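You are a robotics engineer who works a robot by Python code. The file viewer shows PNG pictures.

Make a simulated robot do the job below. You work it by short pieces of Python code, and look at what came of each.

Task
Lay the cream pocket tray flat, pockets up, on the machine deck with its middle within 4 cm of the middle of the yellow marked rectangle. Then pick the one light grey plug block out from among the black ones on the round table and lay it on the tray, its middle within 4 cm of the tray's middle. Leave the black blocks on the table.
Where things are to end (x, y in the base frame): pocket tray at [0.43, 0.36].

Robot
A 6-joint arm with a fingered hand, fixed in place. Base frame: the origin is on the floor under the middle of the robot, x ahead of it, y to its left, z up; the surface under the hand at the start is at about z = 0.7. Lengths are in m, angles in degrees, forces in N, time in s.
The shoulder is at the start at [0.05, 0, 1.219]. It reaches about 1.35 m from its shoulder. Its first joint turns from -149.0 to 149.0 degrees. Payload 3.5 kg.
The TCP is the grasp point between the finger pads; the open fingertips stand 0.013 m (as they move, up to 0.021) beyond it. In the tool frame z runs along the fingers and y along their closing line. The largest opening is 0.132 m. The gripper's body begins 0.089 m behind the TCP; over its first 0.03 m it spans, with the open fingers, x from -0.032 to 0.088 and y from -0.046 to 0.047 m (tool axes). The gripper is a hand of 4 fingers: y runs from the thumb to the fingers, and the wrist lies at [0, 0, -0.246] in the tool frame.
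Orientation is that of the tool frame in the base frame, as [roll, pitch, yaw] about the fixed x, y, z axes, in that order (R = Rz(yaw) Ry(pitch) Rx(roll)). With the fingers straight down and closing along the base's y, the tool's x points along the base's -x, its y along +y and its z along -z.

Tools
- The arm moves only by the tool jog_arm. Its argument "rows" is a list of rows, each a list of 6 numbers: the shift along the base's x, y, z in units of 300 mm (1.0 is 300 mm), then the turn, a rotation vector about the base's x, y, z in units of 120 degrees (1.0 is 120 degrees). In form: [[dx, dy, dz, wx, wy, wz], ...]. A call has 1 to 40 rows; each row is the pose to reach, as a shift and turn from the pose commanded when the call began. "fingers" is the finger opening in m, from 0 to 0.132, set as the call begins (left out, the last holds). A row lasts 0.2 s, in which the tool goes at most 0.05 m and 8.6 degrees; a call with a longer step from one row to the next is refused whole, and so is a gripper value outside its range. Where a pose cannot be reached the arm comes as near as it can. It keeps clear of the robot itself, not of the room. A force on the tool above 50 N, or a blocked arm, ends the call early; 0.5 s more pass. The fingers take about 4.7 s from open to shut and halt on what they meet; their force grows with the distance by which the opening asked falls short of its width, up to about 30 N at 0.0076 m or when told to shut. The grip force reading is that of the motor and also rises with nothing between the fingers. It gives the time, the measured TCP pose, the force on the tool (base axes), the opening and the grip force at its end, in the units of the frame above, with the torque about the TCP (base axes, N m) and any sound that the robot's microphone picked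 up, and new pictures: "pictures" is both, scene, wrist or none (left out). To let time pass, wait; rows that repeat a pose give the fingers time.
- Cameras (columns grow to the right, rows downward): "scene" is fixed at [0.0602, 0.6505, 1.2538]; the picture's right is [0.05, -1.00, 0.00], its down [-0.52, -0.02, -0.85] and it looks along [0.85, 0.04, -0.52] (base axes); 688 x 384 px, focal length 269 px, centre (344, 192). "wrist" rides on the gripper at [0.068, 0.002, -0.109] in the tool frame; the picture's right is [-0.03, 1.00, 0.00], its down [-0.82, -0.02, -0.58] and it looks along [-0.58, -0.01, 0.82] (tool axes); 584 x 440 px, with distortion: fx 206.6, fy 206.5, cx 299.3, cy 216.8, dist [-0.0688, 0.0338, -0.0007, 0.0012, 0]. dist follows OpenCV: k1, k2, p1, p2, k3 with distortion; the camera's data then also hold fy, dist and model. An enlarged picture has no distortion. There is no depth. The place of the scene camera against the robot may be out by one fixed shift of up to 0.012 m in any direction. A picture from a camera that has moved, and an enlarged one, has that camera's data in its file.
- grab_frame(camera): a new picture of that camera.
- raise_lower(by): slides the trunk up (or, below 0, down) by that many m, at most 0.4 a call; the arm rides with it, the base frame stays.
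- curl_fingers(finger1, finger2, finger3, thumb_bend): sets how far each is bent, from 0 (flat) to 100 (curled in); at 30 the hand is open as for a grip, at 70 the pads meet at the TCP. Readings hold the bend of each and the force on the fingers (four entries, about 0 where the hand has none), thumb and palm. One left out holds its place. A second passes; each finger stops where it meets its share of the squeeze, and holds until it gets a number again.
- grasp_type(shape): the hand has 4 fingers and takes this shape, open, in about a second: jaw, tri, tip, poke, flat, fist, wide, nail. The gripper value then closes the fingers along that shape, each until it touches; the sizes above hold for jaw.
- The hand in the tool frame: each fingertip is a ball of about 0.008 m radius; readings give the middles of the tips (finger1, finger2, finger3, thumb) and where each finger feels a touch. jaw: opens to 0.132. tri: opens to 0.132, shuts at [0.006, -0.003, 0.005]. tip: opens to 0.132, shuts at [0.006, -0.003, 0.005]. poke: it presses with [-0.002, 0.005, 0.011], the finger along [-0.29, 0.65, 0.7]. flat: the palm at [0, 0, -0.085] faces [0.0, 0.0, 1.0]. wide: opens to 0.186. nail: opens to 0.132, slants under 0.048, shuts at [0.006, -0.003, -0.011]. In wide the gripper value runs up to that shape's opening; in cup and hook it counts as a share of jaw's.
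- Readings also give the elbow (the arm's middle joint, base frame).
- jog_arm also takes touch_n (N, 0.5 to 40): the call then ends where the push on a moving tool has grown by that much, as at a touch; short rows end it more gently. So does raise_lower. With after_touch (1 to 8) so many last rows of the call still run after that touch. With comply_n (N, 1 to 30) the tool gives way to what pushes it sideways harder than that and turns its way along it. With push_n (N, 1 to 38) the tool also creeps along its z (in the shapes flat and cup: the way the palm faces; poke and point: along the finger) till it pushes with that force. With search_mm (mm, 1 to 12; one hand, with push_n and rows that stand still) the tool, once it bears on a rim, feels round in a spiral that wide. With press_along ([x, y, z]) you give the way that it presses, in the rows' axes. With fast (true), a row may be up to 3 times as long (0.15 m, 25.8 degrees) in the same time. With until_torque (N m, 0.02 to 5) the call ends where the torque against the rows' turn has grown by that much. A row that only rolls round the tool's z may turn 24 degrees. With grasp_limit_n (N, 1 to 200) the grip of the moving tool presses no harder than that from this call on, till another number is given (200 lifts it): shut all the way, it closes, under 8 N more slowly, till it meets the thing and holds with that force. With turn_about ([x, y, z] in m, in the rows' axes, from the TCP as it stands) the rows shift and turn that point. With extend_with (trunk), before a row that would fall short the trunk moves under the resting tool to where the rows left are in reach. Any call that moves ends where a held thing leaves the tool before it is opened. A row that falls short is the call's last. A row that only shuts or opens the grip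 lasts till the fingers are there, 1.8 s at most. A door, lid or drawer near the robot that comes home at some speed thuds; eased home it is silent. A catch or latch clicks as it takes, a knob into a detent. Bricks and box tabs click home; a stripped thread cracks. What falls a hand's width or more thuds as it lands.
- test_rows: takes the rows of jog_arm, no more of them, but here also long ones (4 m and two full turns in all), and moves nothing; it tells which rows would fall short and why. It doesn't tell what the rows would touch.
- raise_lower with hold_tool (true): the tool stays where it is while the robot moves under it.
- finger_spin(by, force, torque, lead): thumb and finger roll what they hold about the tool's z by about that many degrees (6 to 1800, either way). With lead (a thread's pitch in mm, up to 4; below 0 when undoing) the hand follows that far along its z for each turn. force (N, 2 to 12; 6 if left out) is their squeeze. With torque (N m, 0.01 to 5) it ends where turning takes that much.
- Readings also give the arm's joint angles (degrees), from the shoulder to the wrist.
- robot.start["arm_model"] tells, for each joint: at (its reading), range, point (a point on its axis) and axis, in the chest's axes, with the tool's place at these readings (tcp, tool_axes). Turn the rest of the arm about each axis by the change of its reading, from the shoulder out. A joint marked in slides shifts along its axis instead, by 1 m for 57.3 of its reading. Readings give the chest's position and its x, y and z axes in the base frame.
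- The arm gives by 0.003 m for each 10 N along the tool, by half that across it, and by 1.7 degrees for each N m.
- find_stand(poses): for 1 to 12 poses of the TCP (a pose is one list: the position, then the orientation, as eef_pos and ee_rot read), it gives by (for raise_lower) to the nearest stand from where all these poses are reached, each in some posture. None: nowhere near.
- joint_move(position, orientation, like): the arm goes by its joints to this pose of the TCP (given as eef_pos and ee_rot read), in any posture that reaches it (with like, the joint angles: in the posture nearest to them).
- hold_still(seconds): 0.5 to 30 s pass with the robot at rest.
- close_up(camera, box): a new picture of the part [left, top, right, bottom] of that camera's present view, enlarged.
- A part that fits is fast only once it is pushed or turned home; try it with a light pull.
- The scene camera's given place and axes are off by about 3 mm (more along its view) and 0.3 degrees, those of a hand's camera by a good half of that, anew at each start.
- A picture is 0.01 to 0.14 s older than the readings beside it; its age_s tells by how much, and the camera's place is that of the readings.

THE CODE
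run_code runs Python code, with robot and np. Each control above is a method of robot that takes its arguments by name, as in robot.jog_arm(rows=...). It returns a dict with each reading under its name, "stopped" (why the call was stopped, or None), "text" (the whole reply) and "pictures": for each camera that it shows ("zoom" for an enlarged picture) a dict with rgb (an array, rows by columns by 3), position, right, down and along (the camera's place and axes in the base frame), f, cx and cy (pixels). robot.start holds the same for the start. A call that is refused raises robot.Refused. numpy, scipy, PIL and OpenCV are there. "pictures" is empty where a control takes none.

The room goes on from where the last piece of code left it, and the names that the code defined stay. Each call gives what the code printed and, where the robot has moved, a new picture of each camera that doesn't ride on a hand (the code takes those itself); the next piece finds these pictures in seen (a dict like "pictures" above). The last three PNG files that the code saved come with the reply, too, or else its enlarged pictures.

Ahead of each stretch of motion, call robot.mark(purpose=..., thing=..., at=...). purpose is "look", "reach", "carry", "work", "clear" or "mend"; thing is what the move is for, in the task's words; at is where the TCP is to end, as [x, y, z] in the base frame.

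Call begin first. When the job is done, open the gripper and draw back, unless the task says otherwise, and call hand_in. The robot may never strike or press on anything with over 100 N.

Request:
begin()

```text
The code runs in /workdir/runs/start0.
clock: 0.0
eef_pos: [0.9604, 0.0968, 0.9725]
ee_rot: [180.0, 0.0, 180.0]
contact_force: [0.0, -0.5, 0.0]
moment: [0.0, 0.02, -0.04]
finger_gap: 0.1321
grip_force: 0.0
shape: jaw
bend: [30.0, 30.0, 30.0, 30.0]
finger forces: [0.0, 0.0, 0.0, 0.1, 0.1, 0.0]
fingertips: [[0.018, 0.0741, 0.005], [-0.0177, 0.0738, 0.0054], [-0.0177, -0.0736, 0.0052], [0.0183, -0.074, 0.0051]]
joint angles: [-6.1, 0.0, 11.1, 13.8, 0.0, -90.0, -83.9]
elbow: [0.8631, 0.083, 1.2189]
trunk travel left (down, up): [-0.884, 0.086]
chest position: [-0.0004, 0.0003, 1.2188]
chest axes: [[1.0, 0.0, 0.0], [0.0, 1.0, 0.0], [0.0, 0.0, 1.0]]
at 0 s; pictures: scene
```

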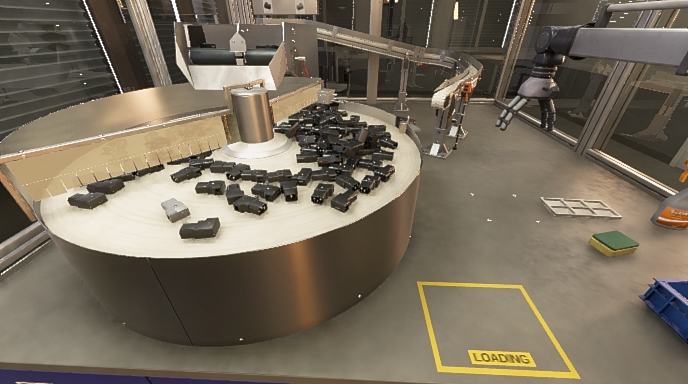

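```python
from PIL import Image
import cv2, json
print({k:v for k,v in robot.start.items() if k not in('pictures','text')})
s=robot.start['pictures']['scene']
print({k:v for k,v in s.items() if k!='rgb'})
def save(p,name,scale=1):
    im=Image.fromarray(p['rgb'].astype(np.uint8))
    if scale!=1: im=im.resize((int(im.width*scale),int(im.height*scale)),Image.LANCZOS)
    im.save(name)
r=robot.grab_frame(camera='wrist'); w0=r['pictures']['wrist']; save(w0,'w0.png',2)
print({k:v for k,v in w0.items() if k!='rgb'})
r=robot.close_up(camera='scene',box=[525,175,640,240]); z1=r['pictures']['zoom']; save(z1,'z1.png')
print({k:v for k,v in z1.items() if k!='rgb'},z1['rgb'].shape)
r=robot.close_up(camera='scene',box=[130,180,245,245]); z2=r['pictures']['zoom']; save(z2,'z2.png')
```

```text
{'stopped': None, 'clock': 0.0, 'eef_pos': [0.9604, 0.0968, 0.9725], 'ee_rot': [180.0, 0.0, 180.0], 'contact_force': [0.0, -0.5, 0.0], 'moment': [0.0, 0.02, -0.04], 'finger_gap': 0.1321, 'grip_force': 0.0, 'shape': 'jaw', 'bend': [30.0, 30.0, 30.0, 30.0], 'finger forces': [0.0, 0.0, 0.0, 0.1, 0.1, 0.0], 'fingertips': [[0.018, 0.0741, 0.005], [-0.0177, 0.0738, 0.0054], [-0.0177, -0.0736, 0.0052], [0.0183, -0.074, 0.0051]], 'joint angles': [-6.1, 0.0, 11.1, 13.8, 0.0, -90.0, -83.9], 'elbow': [0.8631, 0.083, 1.2189], 'trunk travel left (down, up)': [-0.884, 0.086], 'chest position': [-0.0004, 0.0003, 1.2188], 'chest axes': [[1.0, 0.0, 0.0], [0.0, 1.0, 0.0], [0.0, 0.0, 1.0]], 'arm_model': {'at': [-6.06, 0.0, 11.14, 13.79, -0.01, -90.0, -83.94], 'range': [[-147.0, 147.0], [0.0, 0.0], [0.0, 18.0], [0.0, 18.0], [-164.0, 164.0], [-115.0, 115.0], [-172.0, 172.0]], 'point': [[0.05, 0.0, -0.11], [0.05, 0.0, 0.0], [0.6014, 0.0585, 0.0], [0.8607, 0.0861, 0.0], [0.8607, 0.0861, 0.0], [0.9602, 0.0966, 0.0],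 [0.9602, 0.0966, -0.065]], 'axis': [[0.0, 0.0, -1.0], [0.0, 0.0, 0.0], [0.9944, 0.1056, 0.0], [0.9944, 0.1056, 0.0], [0.9944, 0.1056, 0.0], [0.1056, -0.9944, 0.0001], [0.0, -0.0001, -1.0]], 'slides': [False, False, True, True, False, False, False], 'tcp': [0.9602, 0.0966, -0.2464], 'tool_axes': [[-1.0, 0.0, 0.0], [0.0, 1.0, -0.0001], [0.0, -0.0001, -1.0]]}}
{'position': array([0.0602, 0.6505, 1.2538]), 'right': array([ 0.0466, -0.9989,  0.    ]), 'down': array([-0.5224, -0.0244, -0.8524]), 'along': array([ 0.8514,  0.0398, -0.5229]), 'f': 269.0, 'cx': 344.0, 'cy': 192.0, 'age_s': 0.035}
{'position': array([0.8931, 0.098 , 1.0832]), 'right': array([ 0.0249,  0.9997, -0.0014]), 'down': array([ 0.8165, -0.0196,  0.577 ]), 'along': array([ 0.5768, -0.0155, -0.8167]), 'f': 206.6, 'cx': 299.3, 'cy': 216.8, 'fy': 206.5, 'dist': array([-0.0688,  0.0338, -0.0007,  0.0012,  0.    ]), 'model': 'radial', 'age_s': 0.045}
{'position': array([0.0602, 0.6505, 1.2538]), 'right': array([ 0.0466, -0.9989,  0.    ]), 'down': array([-0.5224, -0.0244, -0.8524]), 'along': array([ 0.8514,  0.0398, -0.5229]), 'f': 1588.9, 'cx': -1065.0, 'cy': 100.4, 'age_s': 0.035} (384, 688, 3)
at 0 s; pictures: w0.png, z1.png, z2.png
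```

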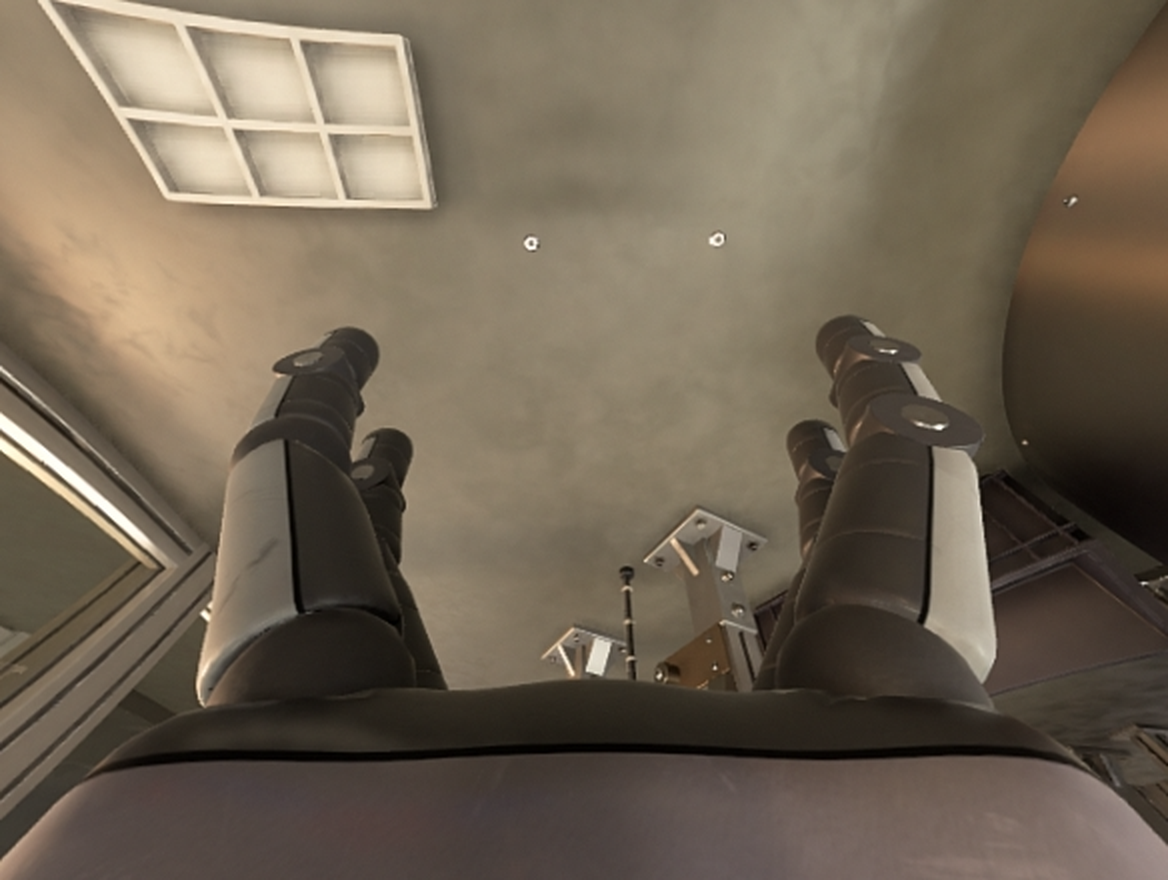

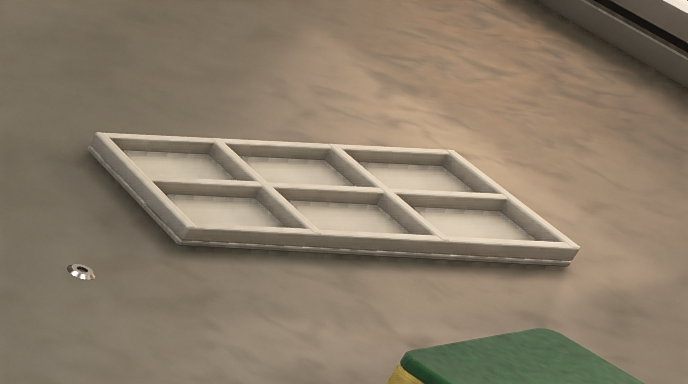

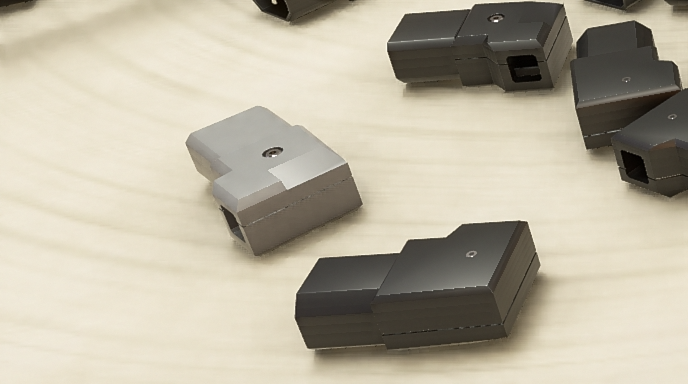

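```python
def ray(p,u,v):
    if 'dist' in p and p['dist'] is not None and np.any(p['dist']):
        K=np.array([[p['f'],0,p['cx']],[0,p.get('fy',p['f']),p['cy']],[0,0,1]])
        x,y=cv2.undistortPointsIter(np.array([[[u,v]]],float),K,np.array(p['dist'],float),None,None,(3,100,1e-9))[0,0]
    else:
        x=(u-p['cx'])/p['f']; y=(v-p['cy'])/p.get('fy',p['f'])
    d=np.array(p['along'])+x*np.array(p['right'])+y*np.array(p['down'])
    return np.array(p['position']),d/np.linalg.norm(d)
def onz(p,u,v,z):
    o,d=ray(p,u,v); return o+d*(z-o[2])/d[2]
def tri(*rs):
    A=np.zeros((3,3));b=np.zeros(3)
    for o,d in rs:
        M=np.eye(3)-np.outer(d,d);A+=M;b+=M@o
    x=np.linalg.solve(A,b)
    return x,[float(np.linalg.norm(np.cross(x-o,d))) for o,d in rs]
def proj(p,X):
    X=np.array(X,float)-p['position']
    c=np.array([X@p['right'],X@p['down'],X@p['along']])
    if 'dist' in p and np.any(p['dist']):
        K=np.array([[p['f'],0,p['cx']],[0,p.get('fy',p['f']),p['cy']],[0,0,1]])
        return cv2.projectPoints(c[None],np.zeros(3),np.zeros(3),K,np.array(p['dist'],float))[0][0,0]
    return np.array([p['cx']+p['f']*c[0]/c[2],p['cy']+p.get('fy',p['f'])*c[1]/c[2]])
np.set_printoptions(precision=4,suppress=True)
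r=robot.close_up(camera='wrist',box=[10,0,230,130]); zw=r['pictures']['zoom']; save(zw,'zw.png',2)
print({k:v for k,v in zw.items() if k!='rgb'},zw['rgb'].shape)
save(z1,'z1.png',2)
save(s,'s.png',2.5)
```

```text
{'position': array([0.8931, 0.098 , 1.0832]), 'right': array([ 0.0249,  0.9997, -0.0014]), 'down': array([ 0.8165, -0.0196,  0.577 ]), 'along': array([ 0.5768, -0.0155, -0.8167]), 'f': 553.0, 'cx': 773.0, 'cy': 636.4, 'age_s': 0.045} (443, 584, 3)
at 0 s; pictures: zw.png, z1.png, s.png
```

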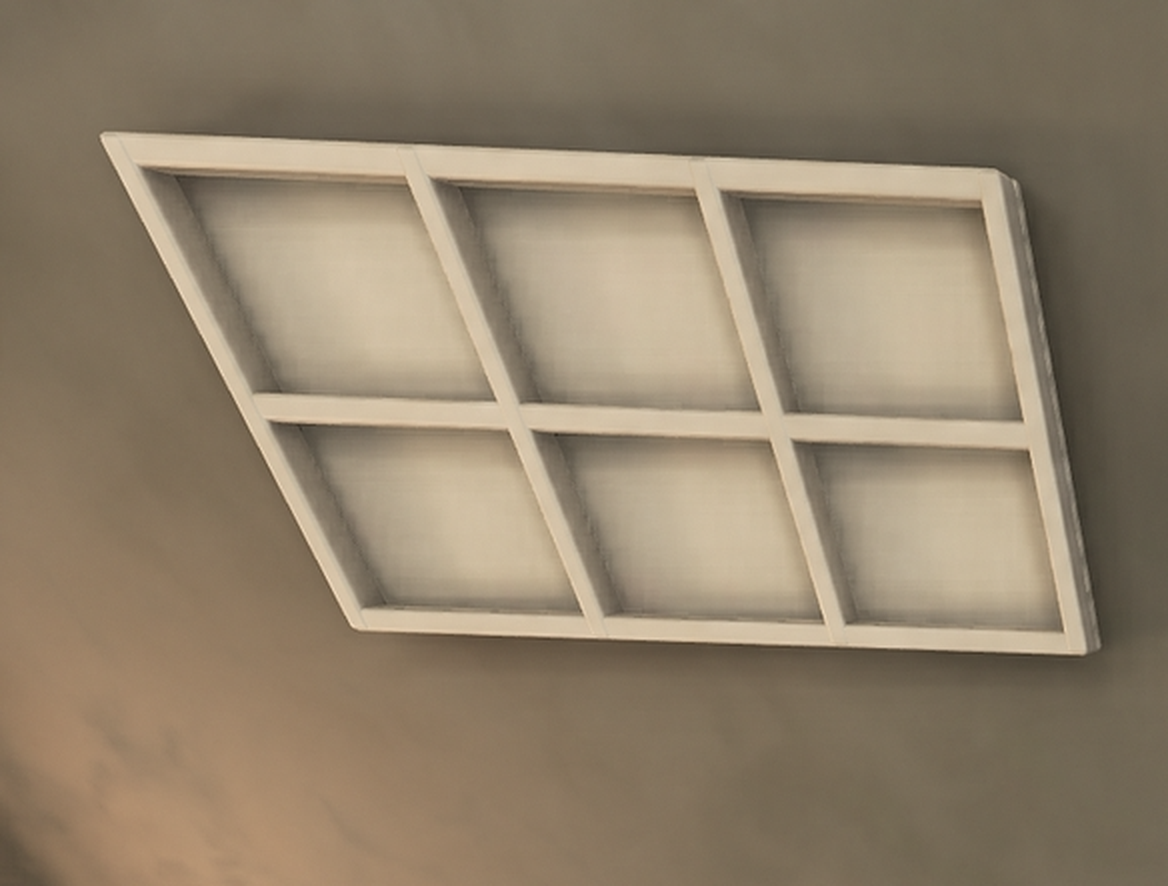

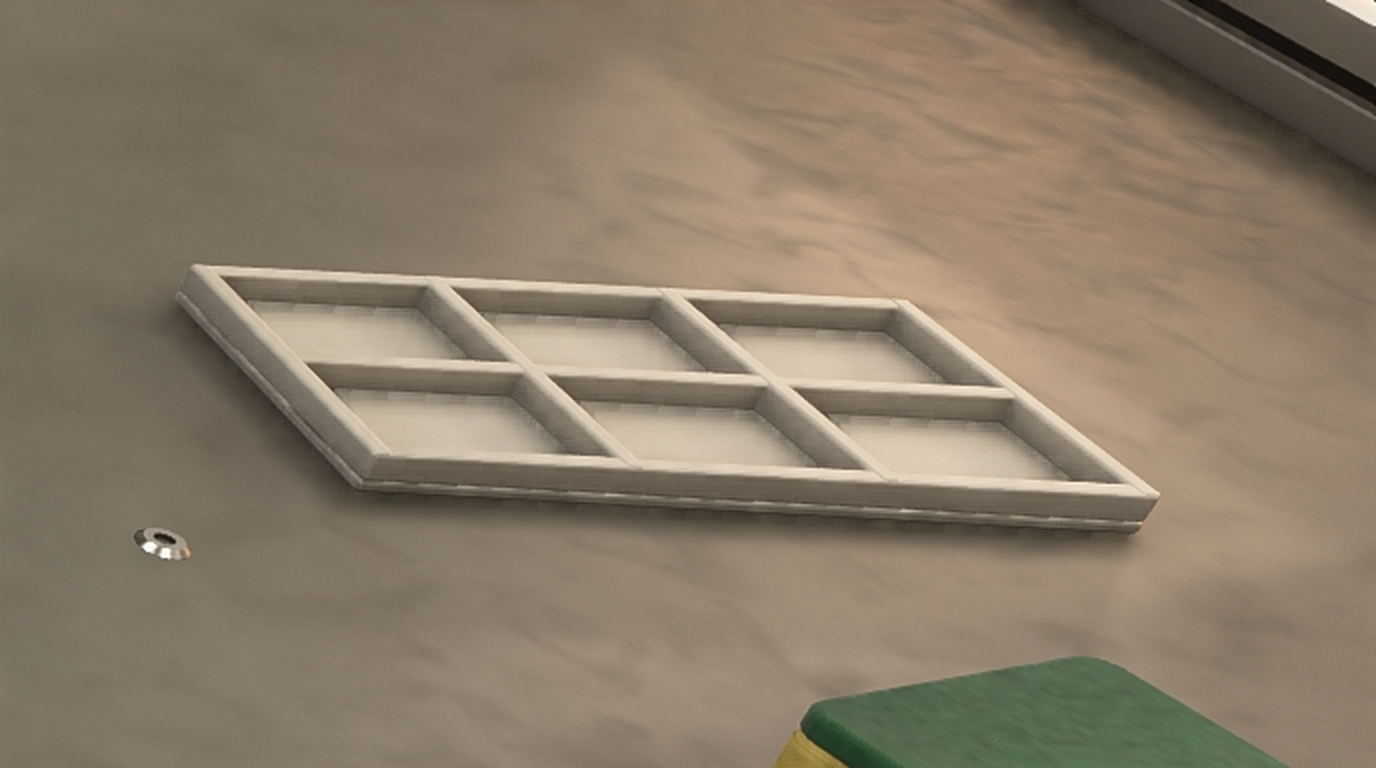

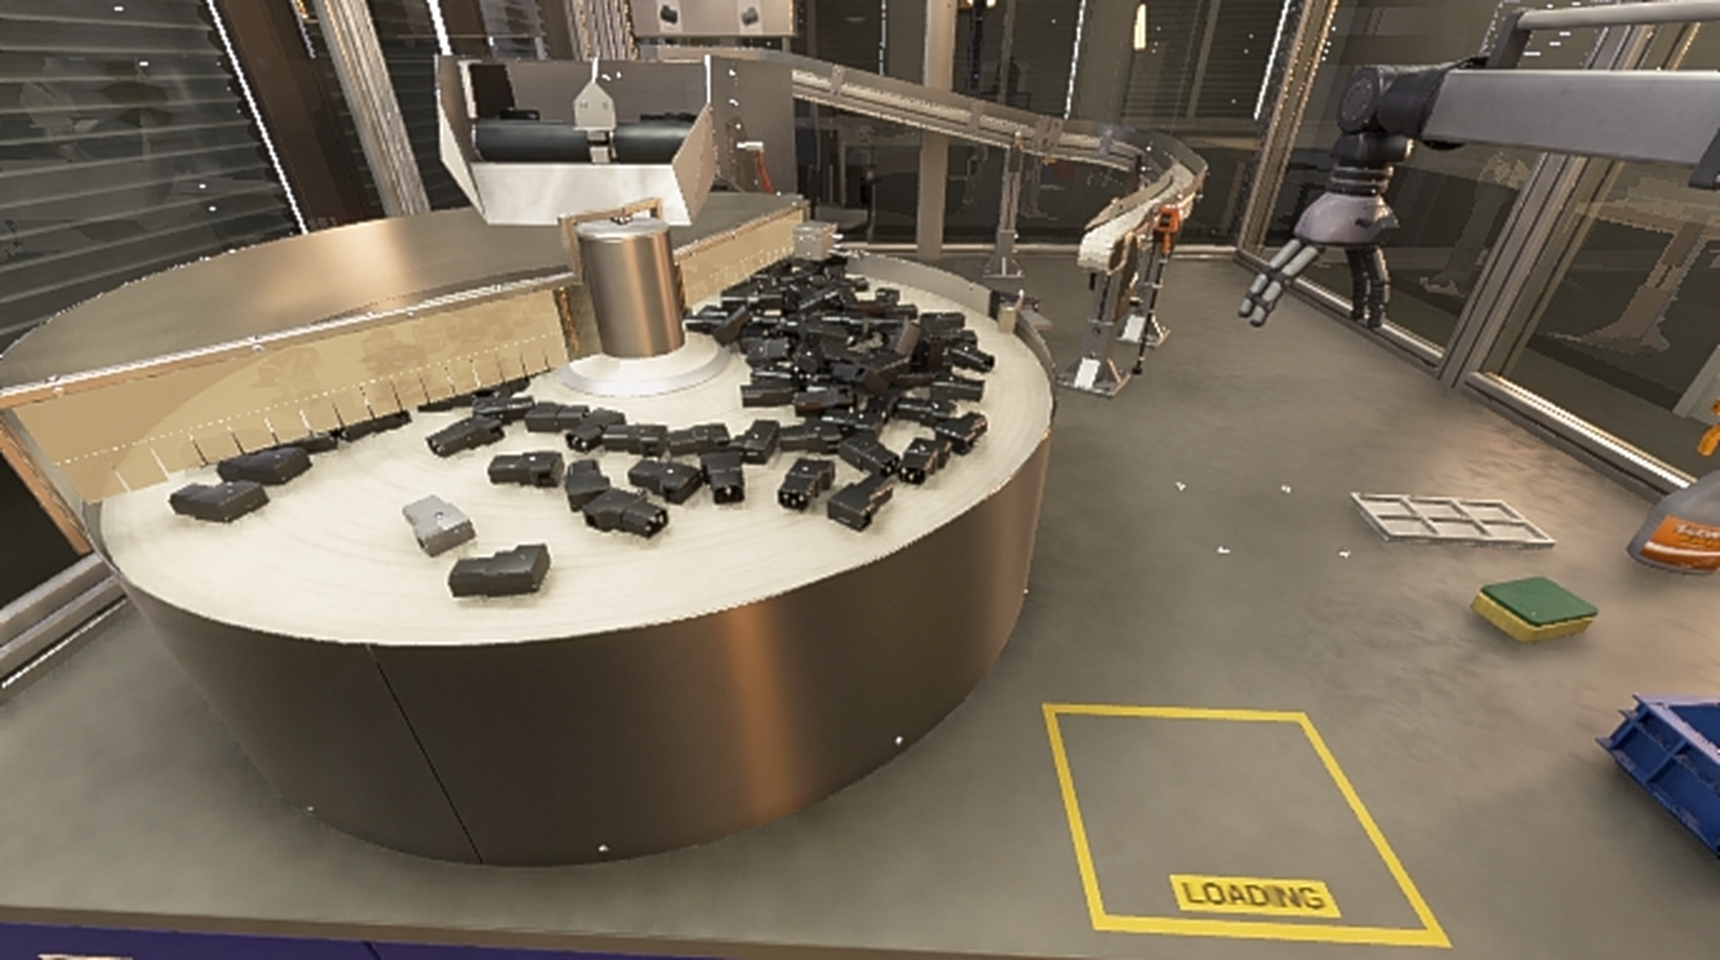

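```python
pairs={'near,-y':((100,132),(1161,494)),'near,+y':((1000,169),(375,458)),'far,+y':((1086,654),(194,264)),'far,-y':((354,629),(908,300))}
C={}
for k,(a,b) in pairs.items():
    x,e=tri(ray(zw,a[0]/2,a[1]/2),ray(z1,b[0]/2,b[1]/2)); C[k]=x; print(k,x,e)
print(tri(ray(w0,531/2,243/2),ray(s,1286/2.5,489/2.5)))
print(tri(ray(w0,717/2,239/2),ray(s,1180/2.5,486/2.5)))
for z in (0.70,0.71,0.715,0.72):
    print(z,[onz(zw,a[0]/2,a[1]/2,z)[:2] for a,b in pairs.values()])
    print(z,[onz(z1,b[0]/2,b[1]/2,z)[:2] for a,b in pairs.values()])
for z in (0.69,0.70,0.71):
    P=np.array([onz(s,u/2.5,v/2.5,z) for u,v in [(1043,704),(1305,713),(1451,946),(1093,929)]]);print(P,P.mean(0))
print(onz(z1,360/2,491/2,0.7),onz(z1,1138/2,533/2,0.7),onz(z1,176/2,299/2,0.7))
```

```text
near,-y [ 0.8168 -0.2363  0.7198] [0.0010120665765508343, 0.0010120665765510624]
near,+y [ 0.8275 -0.0302  0.7169] [0.0006113850279763636, 0.0006113850279762253]
far,+y [ 0.9285 -0.0362  0.7181] [0.0006393842806668862, 0.0006393842806668378]
far,-y [ 0.917  -0.2428  0.719 ] [0.0010800739801525635, 0.0010800739801525522]
(array([0.9602, 0.0384, 0.7033]), [0.0009220162407337552, 0.0009220162407337826])
(array([0.9607, 0.1978, 0.7033]), [0.0010235250176722686, 0.00102352501767211])
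0.7 [array([ 0.8121, -0.2559]), array([ 0.8242, -0.0368]), array([ 0.93  , -0.0434]), array([ 0.918 , -0.2621])]
0.7 [array([ 0.8441, -0.2673]), array([ 0.8516, -0.0509]), array([ 0.9579, -0.0586]), array([ 0.9467, -0.2726])]
0.71 [array([ 0.8142, -0.2467]), array([ 0.826 , -0.0332]), array([ 0.929 , -0.0397]), array([ 0.9173, -0.2527])]
0.71 [array([ 0.8299, -0.2507]), array([ 0.8373, -0.0382]), array([ 0.9417, -0.0458]), array([ 0.9307, -0.2559])]
0.715 [array([ 0.8153, -0.2421]), array([ 0.8269, -0.0315]), array([ 0.9285, -0.0379]), array([ 0.917, -0.248])]
0.715 [array([ 0.8228, -0.2424]), array([ 0.8302, -0.0319]), array([ 0.9336, -0.0394]), array([ 0.9227, -0.2476])]
0.72 [array([ 0.8164, -0.2375]), array([ 0.8278, -0.0297]), array([ 0.9281, -0.036 ]), array([ 0.9167, -0.2433])]
0.72 [array([ 0.8158, -0.2342]), array([ 0.823 , -0.0255]), array([ 0.9255, -0.033 ]), array([ 0.9147, -0.2392])]
[[0.5424 0.4827 0.69  ]
 [0.5434 0.2167 0.69  ]
 [0.3287 0.2176 0.69  ]
 [0.328  0.484  0.69  ]] [0.4356 0.3502 0.69  ]
[[0.5339 0.4857 0.7   ]
 [0.5348 0.2243 0.7   ]
 [0.324  0.2253 0.7   ]
 [0.3233 0.4869 0.7   ]] [0.429  0.3556 0.7   ]
[[0.5253 0.4886 0.71  ]
 [0.5262 0.232  0.71  ]
 [0.3192 0.233  0.71  ]
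 [0.3185 0.4899 0.71  ]] [0.4223 0.3609 0.71  ]
[ 0.8348 -0.0364  0.7   ] [ 0.8246 -0.2453  0.7   ] [ 0.9365 -0.041   0.7   ]
at 0 s; pictures: none, as the robot has not moved
```

```python
from scipy.optimize import least_squares
from scipy.spatial.transform import Rotation as Rot
base=[(300,812),(380,848),(480,864),(600,862),(700,843),(800,808),(900,752),(980,680),(1020,612)]
top=[(130,580),(200,615),(280,635),(370,645),(500,644),(620,630),(750,602),(870,560),(960,512),(1030,450),(1053,400)]
B=np.array([onz(s,u/2.5,v/2.5,0.7) for u,v in base])
f=least_squares(lambda p:np.hypot(B[:,0]-p[0],B[:,1]-p[1])-p[2],[.9,.85,.45]);print(f.x,f.fun)
def res(p):
    T=np.array([onz(s,u/2.5,v/2.5,p[3]) for u,v in top])
    return np.r_[np.hypot(B[:,0]-p[0],B[:,1]-p[1])-p[2],np.hypot(T[:,0]-p[0],T[:,1]-p[1])-p[2]]
f=least_squares(res,[.9,.85,.45,.9]);print(f.x,f.fun)
H=f.x[3]
for uv in [(254,257),(362,206),(196,170)]: print(onz(z2,*uv,H))
for uv in [(307,350),(503,338),(540,265)]: print('black',onz(z2,*uv,H))
def rowto(cur,tgt,dyaw):
    d=(np.array(tgt)-np.array(cur))/0.3
    return [*map(float,d),0,0,dyaw/120]
p0=robot.start['eef_pos']
print(robot.test_rows(rows=[rowto(p0,[0.8725,-0.136,0.80],-93.3),rowto(p0,[0.8725,-0.136,0.72],-93.3),rowto(p0,[0.8725,-0.136,0.82],-93.3),rowto(p0,[0.65,0.11,0.82],-90),rowto(p0,[0.43,0.36,0.82],-90),rowto(p0,[0.43,0.36,0.72],-90),rowto(p0,[0.43,0.36,1.03],-90),rowto(p0,[0.52,1.0,1.03],0)])['text'])
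save(z2,'z2.png',2)
r=robot.close_up(camera='scene',box=[500,0,688,384]); save(r['pictures']['zoom'],'z3.png',2)
```

```text
[0.8597 0.9629 0.5114] [-0.      0.0003 -0.0007  0.0002  0.0004  0.0001 -0.0004  0.      0.0001]
[0.8485 0.9591 0.5005 0.9487] [ 0.002   0.001  -0.0009 -0.0005 -0.0006 -0.0006 -0.0004  0.0014  0.0034
 -0.0018 -0.001  -0.0001  0.0006  0.001   0.0008  0.0009 -0.     -0.0015
 -0.0022 -0.0013]
[0.4328 0.9812 0.9487]
[0.4602 0.962  0.9487]
[0.4773 1.028  0.9487]
black [0.392  0.9409 0.9487]
black [0.3997 0.8873 0.9487]
black [0.4331 0.8913 0.9487]
would fall short: row 1, 2, 3, 4, 5, 6, 7, 8 (row 1: the arm can't take that pose from this posture; short by 0.301 m and 93.0 degrees; no clear posture reaches the last pose from here; with extend_with the robot looks for a place from which the rows are in reach)
fingertips at the last pose, as now bent (base frame): [[0.502, 1.074, 1.025], [0.538, 1.074, 1.025], [0.538, 0.926, 1.025], [0.502, 0.926, 1.025]]
at 0 s; pictures: scene, z2.png, z3.png
```

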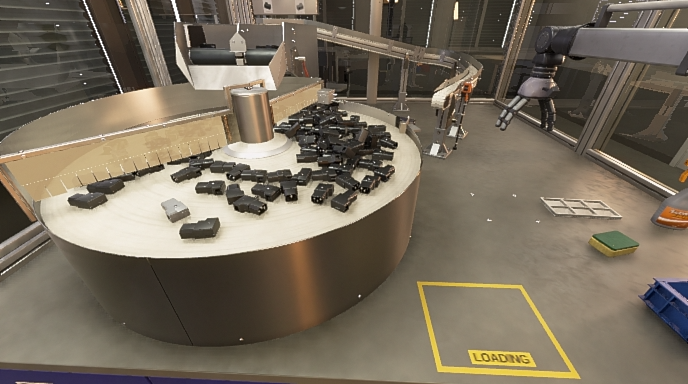

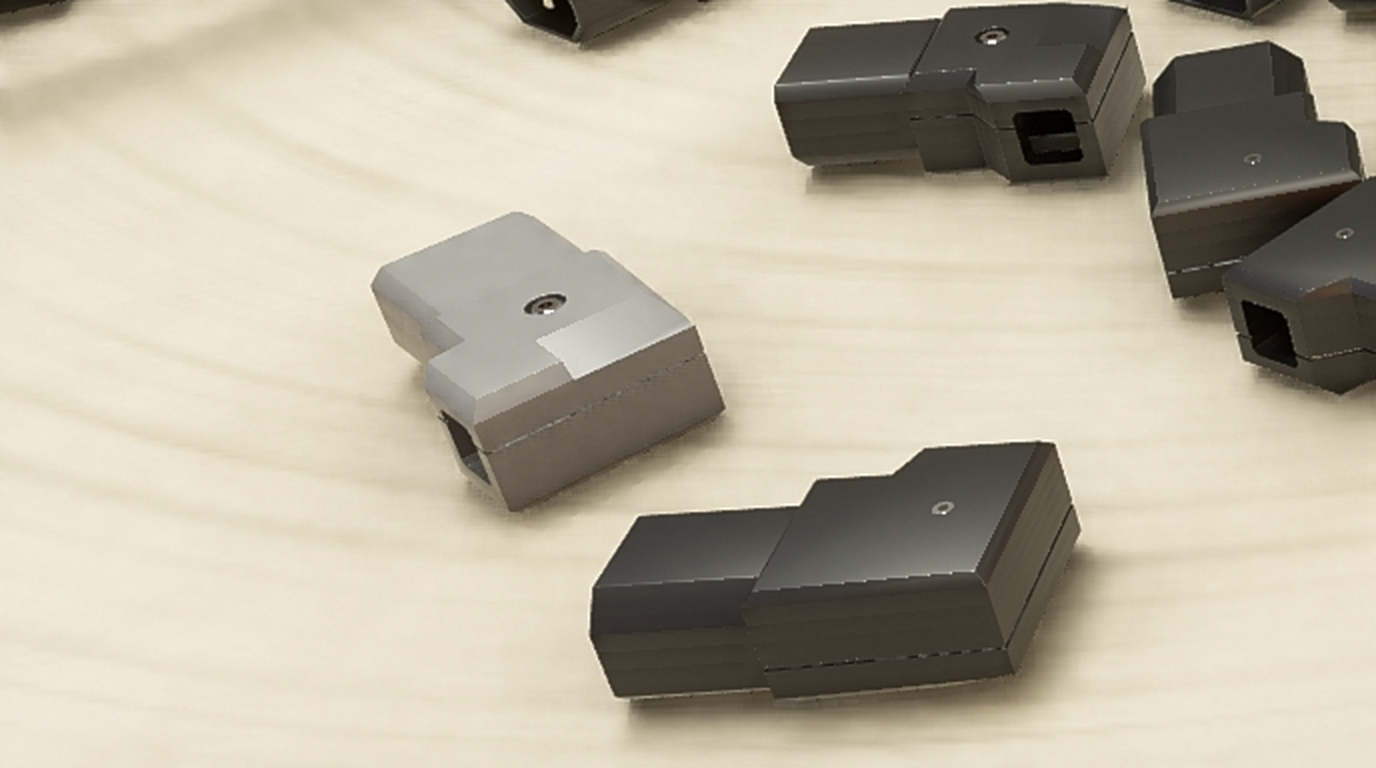

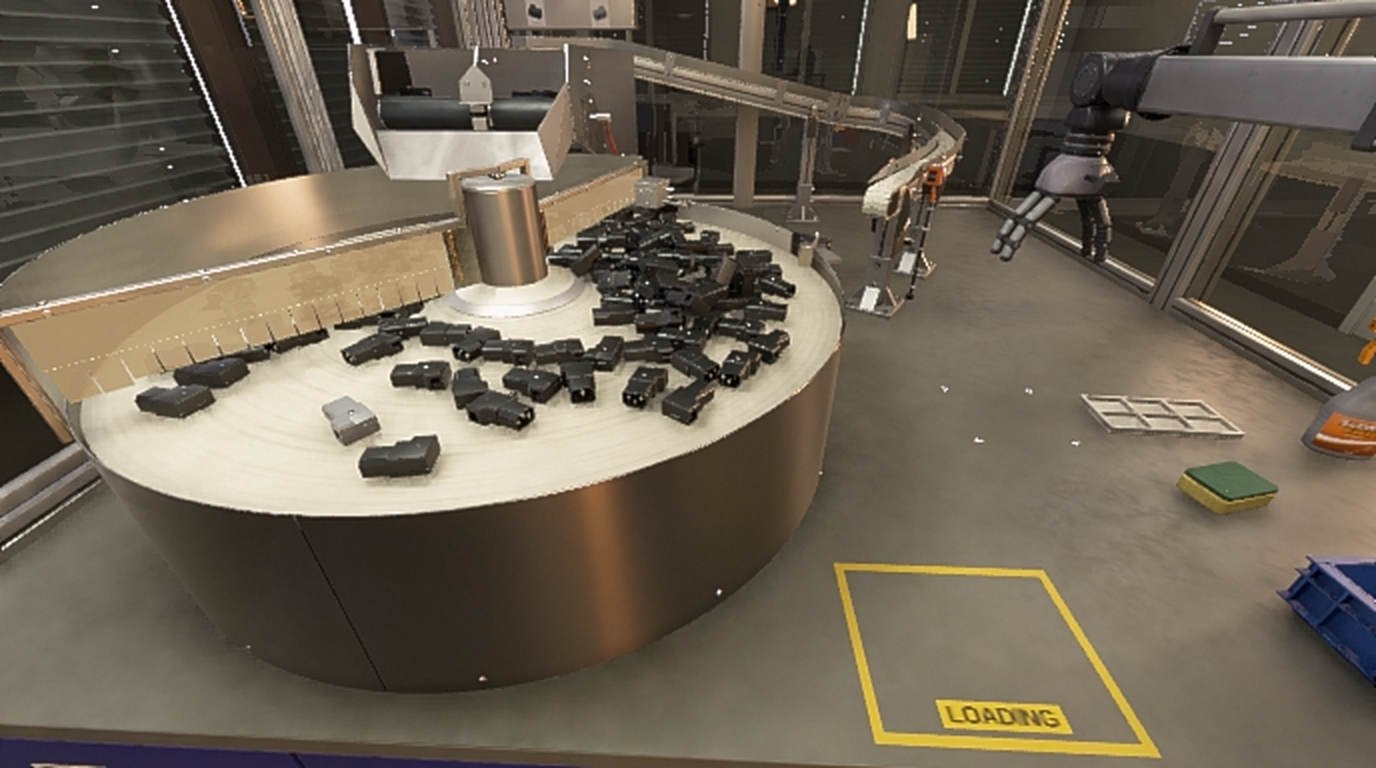

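```python
def T(*a): 
    r=robot.test_rows(rows=[rowto(p0,t,y) for t,y in a]); print(a,'->',r['text'].split('\n')[0]); return r
r=T(([0.8725,-0.136,p0[2]],-93.3)); print(r.keys())
for dz in (-0.005,-0.02,-0.04,-0.06,-0.1,-0.2,0.03):
    T(([p0[0],p0[1],p0[2]+dz],0))
T(([0.8725,-0.136,p0[2]],-93.3),([0.43,0.36,p0[2]],-90))
T(([0.46,0.99,p0[2]],0))
T(([0.46,0.99,p0[2]],50))
T(([0.46,0.99,p0[2]],-130))
n=20
print(robot.test_rows(rows=[list(np.array(rowto(p0,[0.8725,-0.136,0.80],-93.3))*i/n) for i in range(1,n+1)])['text'])
for P in ([0.8725,-0.136,0.72,180,0,86.7],[0.43,0.36,0.72,180,0,90],[0.46,0.99,0.97,180,0,-130],[0.46,0.99,1.05,180,0,-130]):
    print(robot.find_stand(poses=[P])['text'])
```

```text
(([0.8725, -0.136, 0.9725], -93.3),) -> every row is in reach
dict_keys(['stopped', 'text', 'every row is in reach', 'fingertips at the last pose, as now bent (base frame)', 'pictures'])
(([0.9604, 0.0968, 0.9675], 0),) -> would fall short: row 1 (row 1: the arm can't take that pose from this posture; short by 0.005 m and 0.0 degrees; no clear posture reaches the last pose from here; with extend_with the robot looks for a place from which the rows are in reach)
(([0.9604, 0.0968, 0.9525], 0),) -> would fall short: row 1 (row 1: the arm can't take that pose from this posture; short by 0.02 m and 0.0 degrees; no clear posture reaches the last pose from here; with extend_with the robot looks for a place from which the rows are in reach)
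(([0.9604, 0.0968, 0.9325], 0),) -> would fall short: row 1 (row 1: the arm can't take that pose from this posture; short by 0.039 m and 0.0 degrees; no clear posture reaches the last pose from here; with extend_with the robot looks for a place from which the rows are in reach)
(([0.9604, 0.0968, 0.9125000000000001], 0),) -> would fall short: row 1 (row 1: the arm can't take that pose from this posture; short by 0.059 m and 0.0 degrees; no clear posture reaches the last pose from here; with extend_with the robot looks for a place from which the rows are in reach)
(([0.9604, 0.0968, 0.8725], 0),) -> would fall short: row 1 (row 1: the arm can't take that pose from this posture; short by 0.099 m and 0.0 degrees; the last pose is in reach with the trunk moved by -0.1 m; with extend_with the robot looks for a place from which the rows are in reach)
(([0.9604, 0.0968, 0.7725], 0),) -> would fall short: row 1 (row 1: the arm can't take that pose from this posture; short by 0.199 m and 0.0 degrees; the last pose is in reach with the trunk moved by -0.2 m; with extend_with the robot looks for a place from which the rows are in reach)
(([0.9604, 0.0968, 1.0025], 0),) -> would fall short: row 1 (row 1: the arm can't take that pose from this posture; short by 0.031 m and 0.0 degrees; no clear posture reaches the last pose from here; with extend_with the robot looks for a place from which the rows are in reach)
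(([0.8725, -0.136, 0.9725], -93.3), ([0.43, 0.36, 0.9725], -90)) -> would fall short: row 2 (row 2: the arm can't take that pose from this posture; short by 0.546 m and 3.0 degrees; another posture of the arm reaches the last pose; with extend_with the robot looks for a place from which the rows are in reach)
(([0.46, 0.99, 0.9725], 0),) -> would fall short: row 1 (row 1: the arm can't take that pose from this posture; short by 0.353 m and 0.0 degrees; another posture of the arm reaches the last pose; with extend_with the robot looks for a place from which the rows are in reach)
(([0.46, 0.99, 0.9725], 50),) -> would fall short: row 1 (row 1: the arm can't take that pose from this posture; short by 0.353 m and 18.0 degrees; another posture of the arm reaches the last pose; with extend_with the robot looks for a place from which the rows are in reach)
(([0.46, 0.99, 0.9725], -130),) -> would fall short: row 1 (row 1: the arm can't take that pose from this posture; short by 0.353 m and 45.0 degrees; another posture of the arm reaches the last pose; with extend_with the robot looks for a place from which the rows are in reach)
would fall short: row 1, 2, 3, 4, 5, 6, 7, 8, 9, 10, 11, 12, 13, 14, 15, 16, 17, 18, 19, 20 (row 1: the arm can't take that pose from this posture; short by 0.014 m and 4.0 degrees; no clear posture reaches the last pose from here; with extend_with the robot looks for a place from which the rows are in reach)
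fingertips at the last pose, as now bent (base frame): [[0.947, -0.122, 0.795], [0.945, -0.158, 0.795], [0.797, -0.15, 0.795], [0.799, -0.114, 0.795]]
by: None
by: None
by: None
by: None
at 0 s; pictures: scene
```

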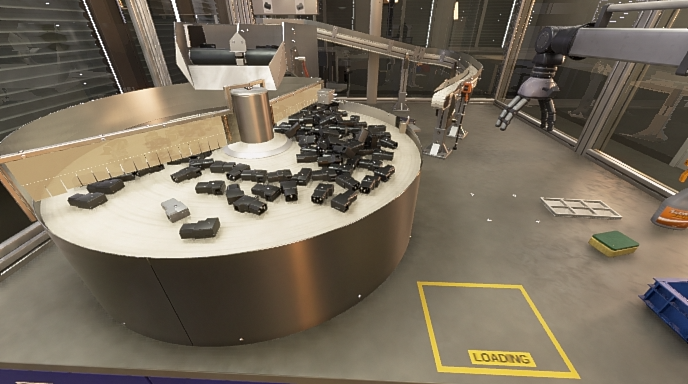

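```python
def line(cur,tgt,dyaw,step=0.035,ang=7.0,nmin=2):
    full=np.array(rowto(cur,tgt,dyaw))
    L=np.linalg.norm(np.array(tgt)-np.array(cur))
    n=int(max(nmin,np.ceil(max(L/step,abs(dyaw)/ang))+2))
    w=np.ones(n)
    if n>=4: w[0]=w[-1]=1/3; w[1]=w[-2]=2/3
    t=np.cumsum(w)/w.sum()
    return [[float(v) for v in full*k] for k in t]
def chain(pts):
    rows=[];prev=np.zeros(6)
    for t,y,n in pts:
        e=np.array(rowto(p0,[t[0],t[1],p0[2]],y))
        rows+=[[float(v) for v in prev+(e-prev)*i/n] for i in range(1,n+1)];prev=e
    print(robot.test_rows(rows=rows)['text'])
chain([((0.8725,-0.136),-93.3,8),((0.43,0.36),-90,16)])
chain([((0.8725,-0.136),-93.3,8),((0.43,0.36),-90,16),((0.46,0.995),-125,16)])
chain([((0.8725,-0.136),-93.3,8),((0.43,0.36),-90,16),((0.46,0.995),55,16)])
print('sponge',[onz(s,u/2.5,v/2.5,0.73) for u,v in [(1480,590),(1545,577),(1599,612),(1535,627)]])
print('bottle',onz(s,1640/2.5,562/2.5,0.7))
print('bin',onz(s,1620/2.5,770/2.5,0.7),onz(s,1719/2.5,858/2.5,0.7),onz(s,1598/2.5,742/2.5,0.7),onz(s,1635/2.5,697/2.5,0.78))
r=robot.close_up(camera='scene',box=[560,140,688,340]); save(r['pictures']['zoom'],'z3.png',2)
```

```text
would fall short: row 13, 17, 18, 19, 22 (row 13: the arm can't take that pose from this posture; short by 0.011 m and 0.0 degrees; another posture of the arm reaches the last pose; with extend_with the robot looks for a place from which the rows are in reach)
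fingertips at the last pose, as now bent (base frame): [[0.504, 0.378, 0.968], [0.504, 0.342, 0.968], [0.356, 0.342, 0.968], [0.356, 0.378, 0.968]]
would fall short: row 13, 17, 18, 19, 22, 32 (row 13: the arm can't take that pose from this posture; short by 0.011 m and 0.0 degrees; another posture of the arm reaches the last pose; with extend_with the robot looks for a place from which the rows are in reach)
fingertips at the last pose, as now bent (base frame): [[0.531, 0.967, 0.968], [0.51, 0.938, 0.968], [0.389, 1.023, 0.968], [0.409, 1.052, 0.968]]
would fall short: row 13, 17, 18, 19, 22 (row 13: the arm can't take that pose from this posture; short by 0.011 m and 0.0 degrees; another posture of the arm reaches the last pose; with extend_with the robot looks for a place from which the rows are in reach)
fingertips at the last pose, as now bent (base frame): [[0.389, 1.023, 0.968], [0.409, 1.052, 0.968], [0.531, 0.967, 0.968], [0.51, 0.938, 0.968]]
sponge [array([ 0.6999, -0.0495,  0.73  ]), array([ 0.7281, -0.1453,  0.73  ]), array([ 0.6674, -0.156 ,  0.73  ]), array([ 0.6392, -0.0645,  0.73  ])]
bottle [ 0.8039 -0.3405  0.7   ]
bin [ 0.4823 -0.0333  0.7   ] [ 0.4014 -0.0403  0.7   ] [ 0.513  -0.0399  0.7   ] [ 0.4975 -0.0141  0.78  ]
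at 0 s; pictures: scene, z3.png
```

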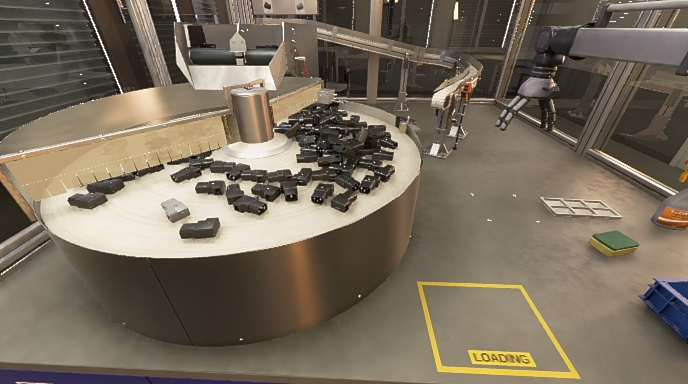

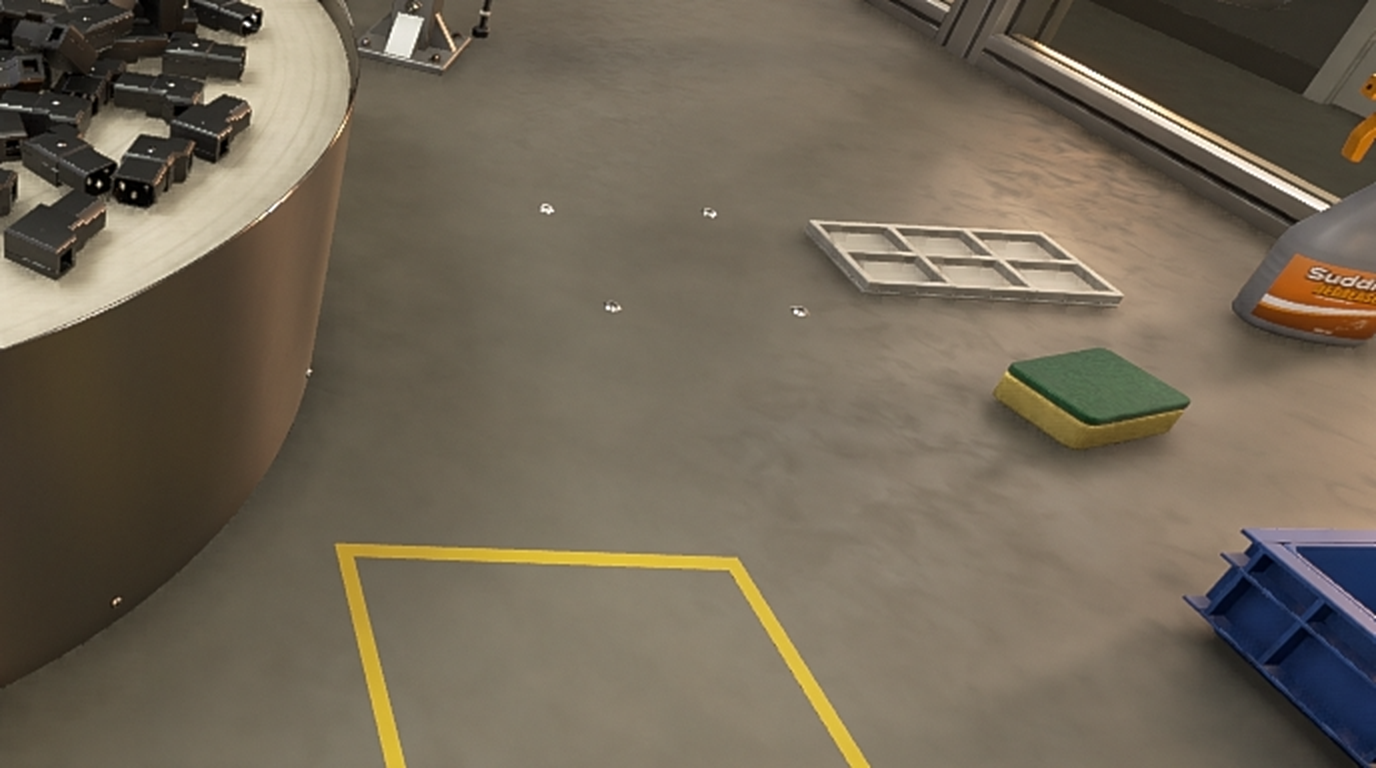

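```python
def show(r):
    print({k:r.get(k) for k in ('stopped','clock','eef_pos','ee_rot','contact_force','moment','finger_gap','grip_force','finger forces','fingertips','joint angles','trunk travel left (down, up)')})
TC=np.mean(list(C.values()),0);print(TC)
robot.mark(purpose='reach',thing='cream pocket tray',at=[0.872,-0.137,0.721])
rows=line(p0,[0.872,-0.137,p0[2]],-93.2)
t=robot.test_rows(rows=rows)['text'];print(t)
assert t.startswith('every')
r=robot.jog_arm(rows=rows,fingers=0.132);show(r)
if not r['stopped']:
    r=robot.raise_lower(by=0.79-r['eef_pos'][2]);show(r)
w1=robot.grab_frame(camera='wrist')['pictures']['wrist'];save(w1,'w1.png',2)
```

```text
[ 0.8725 -0.1364  0.7184]
every row is in reach
fingertips at the last pose, as now bent (base frame): [[0.947, -0.123, 0.968], [0.945, -0.159, 0.968], [0.797, -0.151, 0.968], [0.799, -0.115, 0.968]]
{'stopped': None, 'clock': 3.8, 'eef_pos': [0.8727, -0.1372, 0.9719], 'ee_rot': [180.0, -0.1, 86.9], 'contact_force': [0.0, -1.0, 0.0], 'moment': [0.01, 0.02, 0.0], 'finger_gap': 0.1321, 'grip_force': 0.1, 'finger forces': [0.1, 0.0, 0.0, 0.1, 0.1, 0.1], 'fingertips': [[0.018, 0.0741, 0.005], [-0.0177, 0.0738, 0.0054], [-0.0177, -0.0736, 0.0052], [0.0183, -0.074, 0.0051]], 'joint angles': [9.5, 0.0, 8.9, 11.4, 0.1, -90.0, -6.4], 'trunk travel left (down, up)': [-0.884, 0.086]}
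{'stopped': None, 'clock': 6.3, 'eef_pos': [0.8724, -0.1386, 0.7907], 'ee_rot': [180.0, -0.1, 87.0], 'contact_force': [-0.1, 1.1, -0.1], 'moment': [-0.02, 0.01, -0.01], 'finger_gap': 0.1321, 'grip_force': 0.0, 'finger forces': [0.1, 0.1, 0.0, 0.0, 0.0, 0.0], 'fingertips': [[0.018, 0.0741, 0.005], [-0.0177, 0.0738, 0.0054], [-0.0177, -0.0736, 0.0052], [0.0183, -0.074, 0.0051]], 'joint angles': [9.5, 0.0, 8.9, 11.4, 0.1, -90.0, -6.5], 'trunk travel left (down, up)': [-0.702, 0.268]}
at 6 s; pictures: scene, w1.png
```

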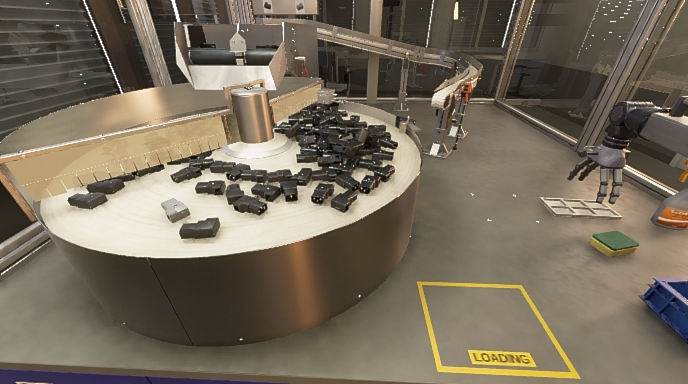

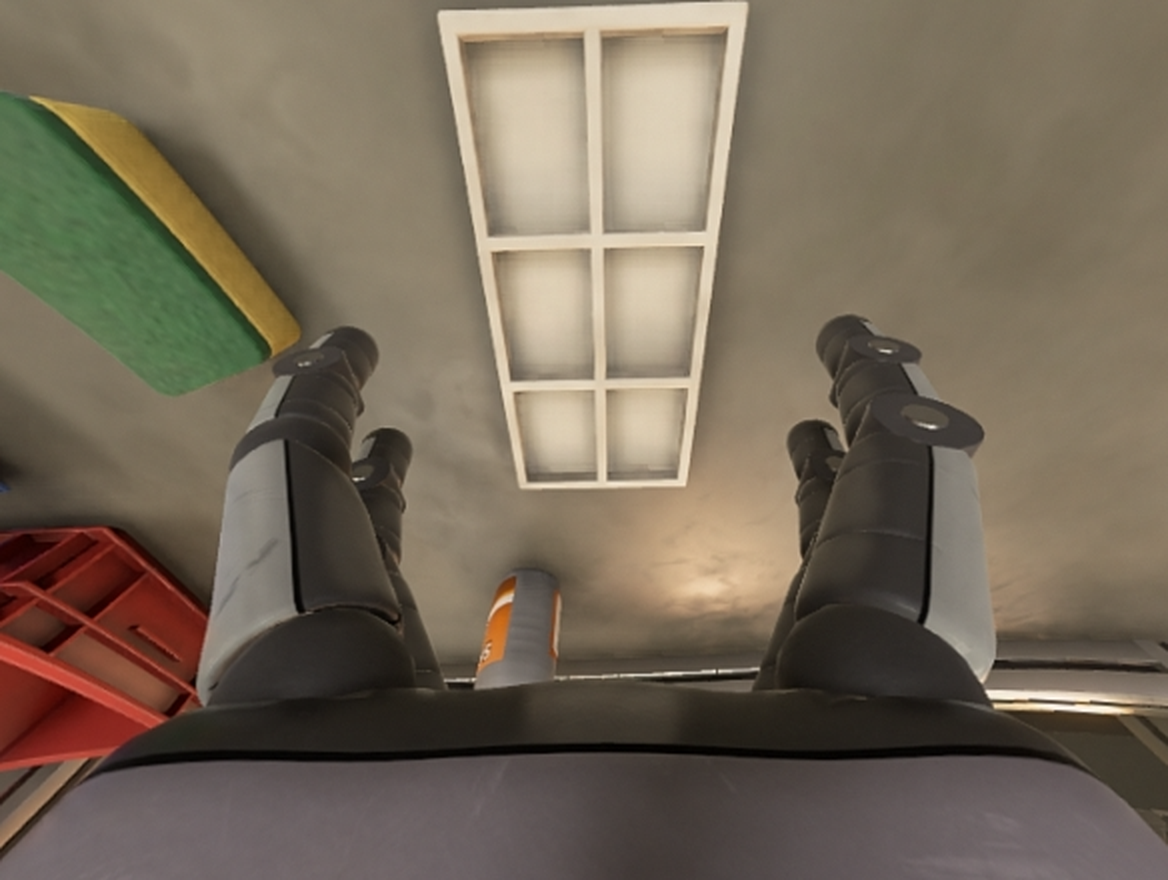

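```python
q={'near,-y':(519,489),'near,+y':(438,11),'far,+y':(748,1),'far,-y':(687,486)}
X=[]
for k,(a,b) in pairs.items():
    c=q[k]
    x,e=tri(ray(zw,a[0]/2,a[1]/2),ray(z1,b[0]/2,b[1]/2),ray(w1,c[0]/2,c[1]/2)); X.append(onz(w1,c[0]/2,c[1]/2,0.718)); print(k,x,np.round(e,4),X[-1])
print(np.mean(X,0))
```

```text
near,-y [ 0.8171 -0.2361  0.7191] [0.0018 0.0002 0.0016] [ 0.8177 -0.2351  0.718 ]
near,+y [ 0.8283 -0.0295  0.7171] [0.0015 0.0007 0.002 ] [ 0.8301 -0.0284  0.718 ]
far,+y [ 0.9283 -0.0352  0.719 ] [0.0011 0.0007 0.0009] [ 0.929  -0.0342  0.718 ]
far,-y [ 0.9176 -0.2423  0.7184] [0.002  0.0002 0.0019] [ 0.9185 -0.2405  0.718 ]
[ 0.8738 -0.1345  0.718 ]
at 6 s; pictures: none, as the robot has not moved
```

```python
r=robot.raise_lower(by=0.7205-r['eef_pos'][2]);show(r)
r=robot.jog_arm(rows=[[0]*6]*2,fingers=0.085,grasp_limit_n=16,pictures='wrist');show(r)
save(r['pictures']['wrist'],'w2.png',2)
save(robot.close_up(camera='scene',box=[525,170,640,235])['pictures']['zoom'],'z3.png',2)
```

```text
{'stopped': None, 'clock': 7.7, 'eef_pos': [0.8713, -0.1375, 0.7225], 'ee_rot': [-178.9, -0.2, 87.0], 'contact_force': [-0.7, -0.3, 7.2], 'moment': [0.08, 0.53, -0.03], 'finger_gap': 0.1322, 'grip_force': 0.0, 'finger forces': [0.1, 0.1, 1.7, 0.1, 5.6, 0.0], 'fingertips': [[0.018, 0.0741, 0.005], [-0.0177, 0.0738, 0.0054], [-0.0191, -0.0774, 0.004], [0.0179, -0.0762, 0.0034]], 'joint angles': [9.5, 0.0, 9.0, 11.5, 0.1, -91.2, -6.5], 'trunk travel left (down, up)': [-0.632, 0.338]}
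{'stopped': None, 'clock': 9.9, 'eef_pos': [0.8709, -0.1371, 0.7224], 'ee_rot': [-178.6, -0.4, 87.1], 'contact_force': [-0.6, 0.9, 14.4], 'moment': [0.26, 0.76, 0.08], 'finger_gap': 0.0905, 'grip_force': 5.1, 'finger forces': [3.2, 3.7, 3.7, 0.0, 12.9, 0.1], 'fingertips': [[0.0176, 0.0431, 0.0051], [-0.0185, 0.0453, 0.0044], [-0.0181, -0.0678, 0.0058], [0.0177, -0.0597, 0.0038]], 'joint angles': [9.6, 0.0, 9.1, 11.5, 0.3, -91.5, -6.6], 'trunk travel left (down, up)': [-0.632, 0.338]}
at 10 s; pictures: scene, w2.png, z3.png
```

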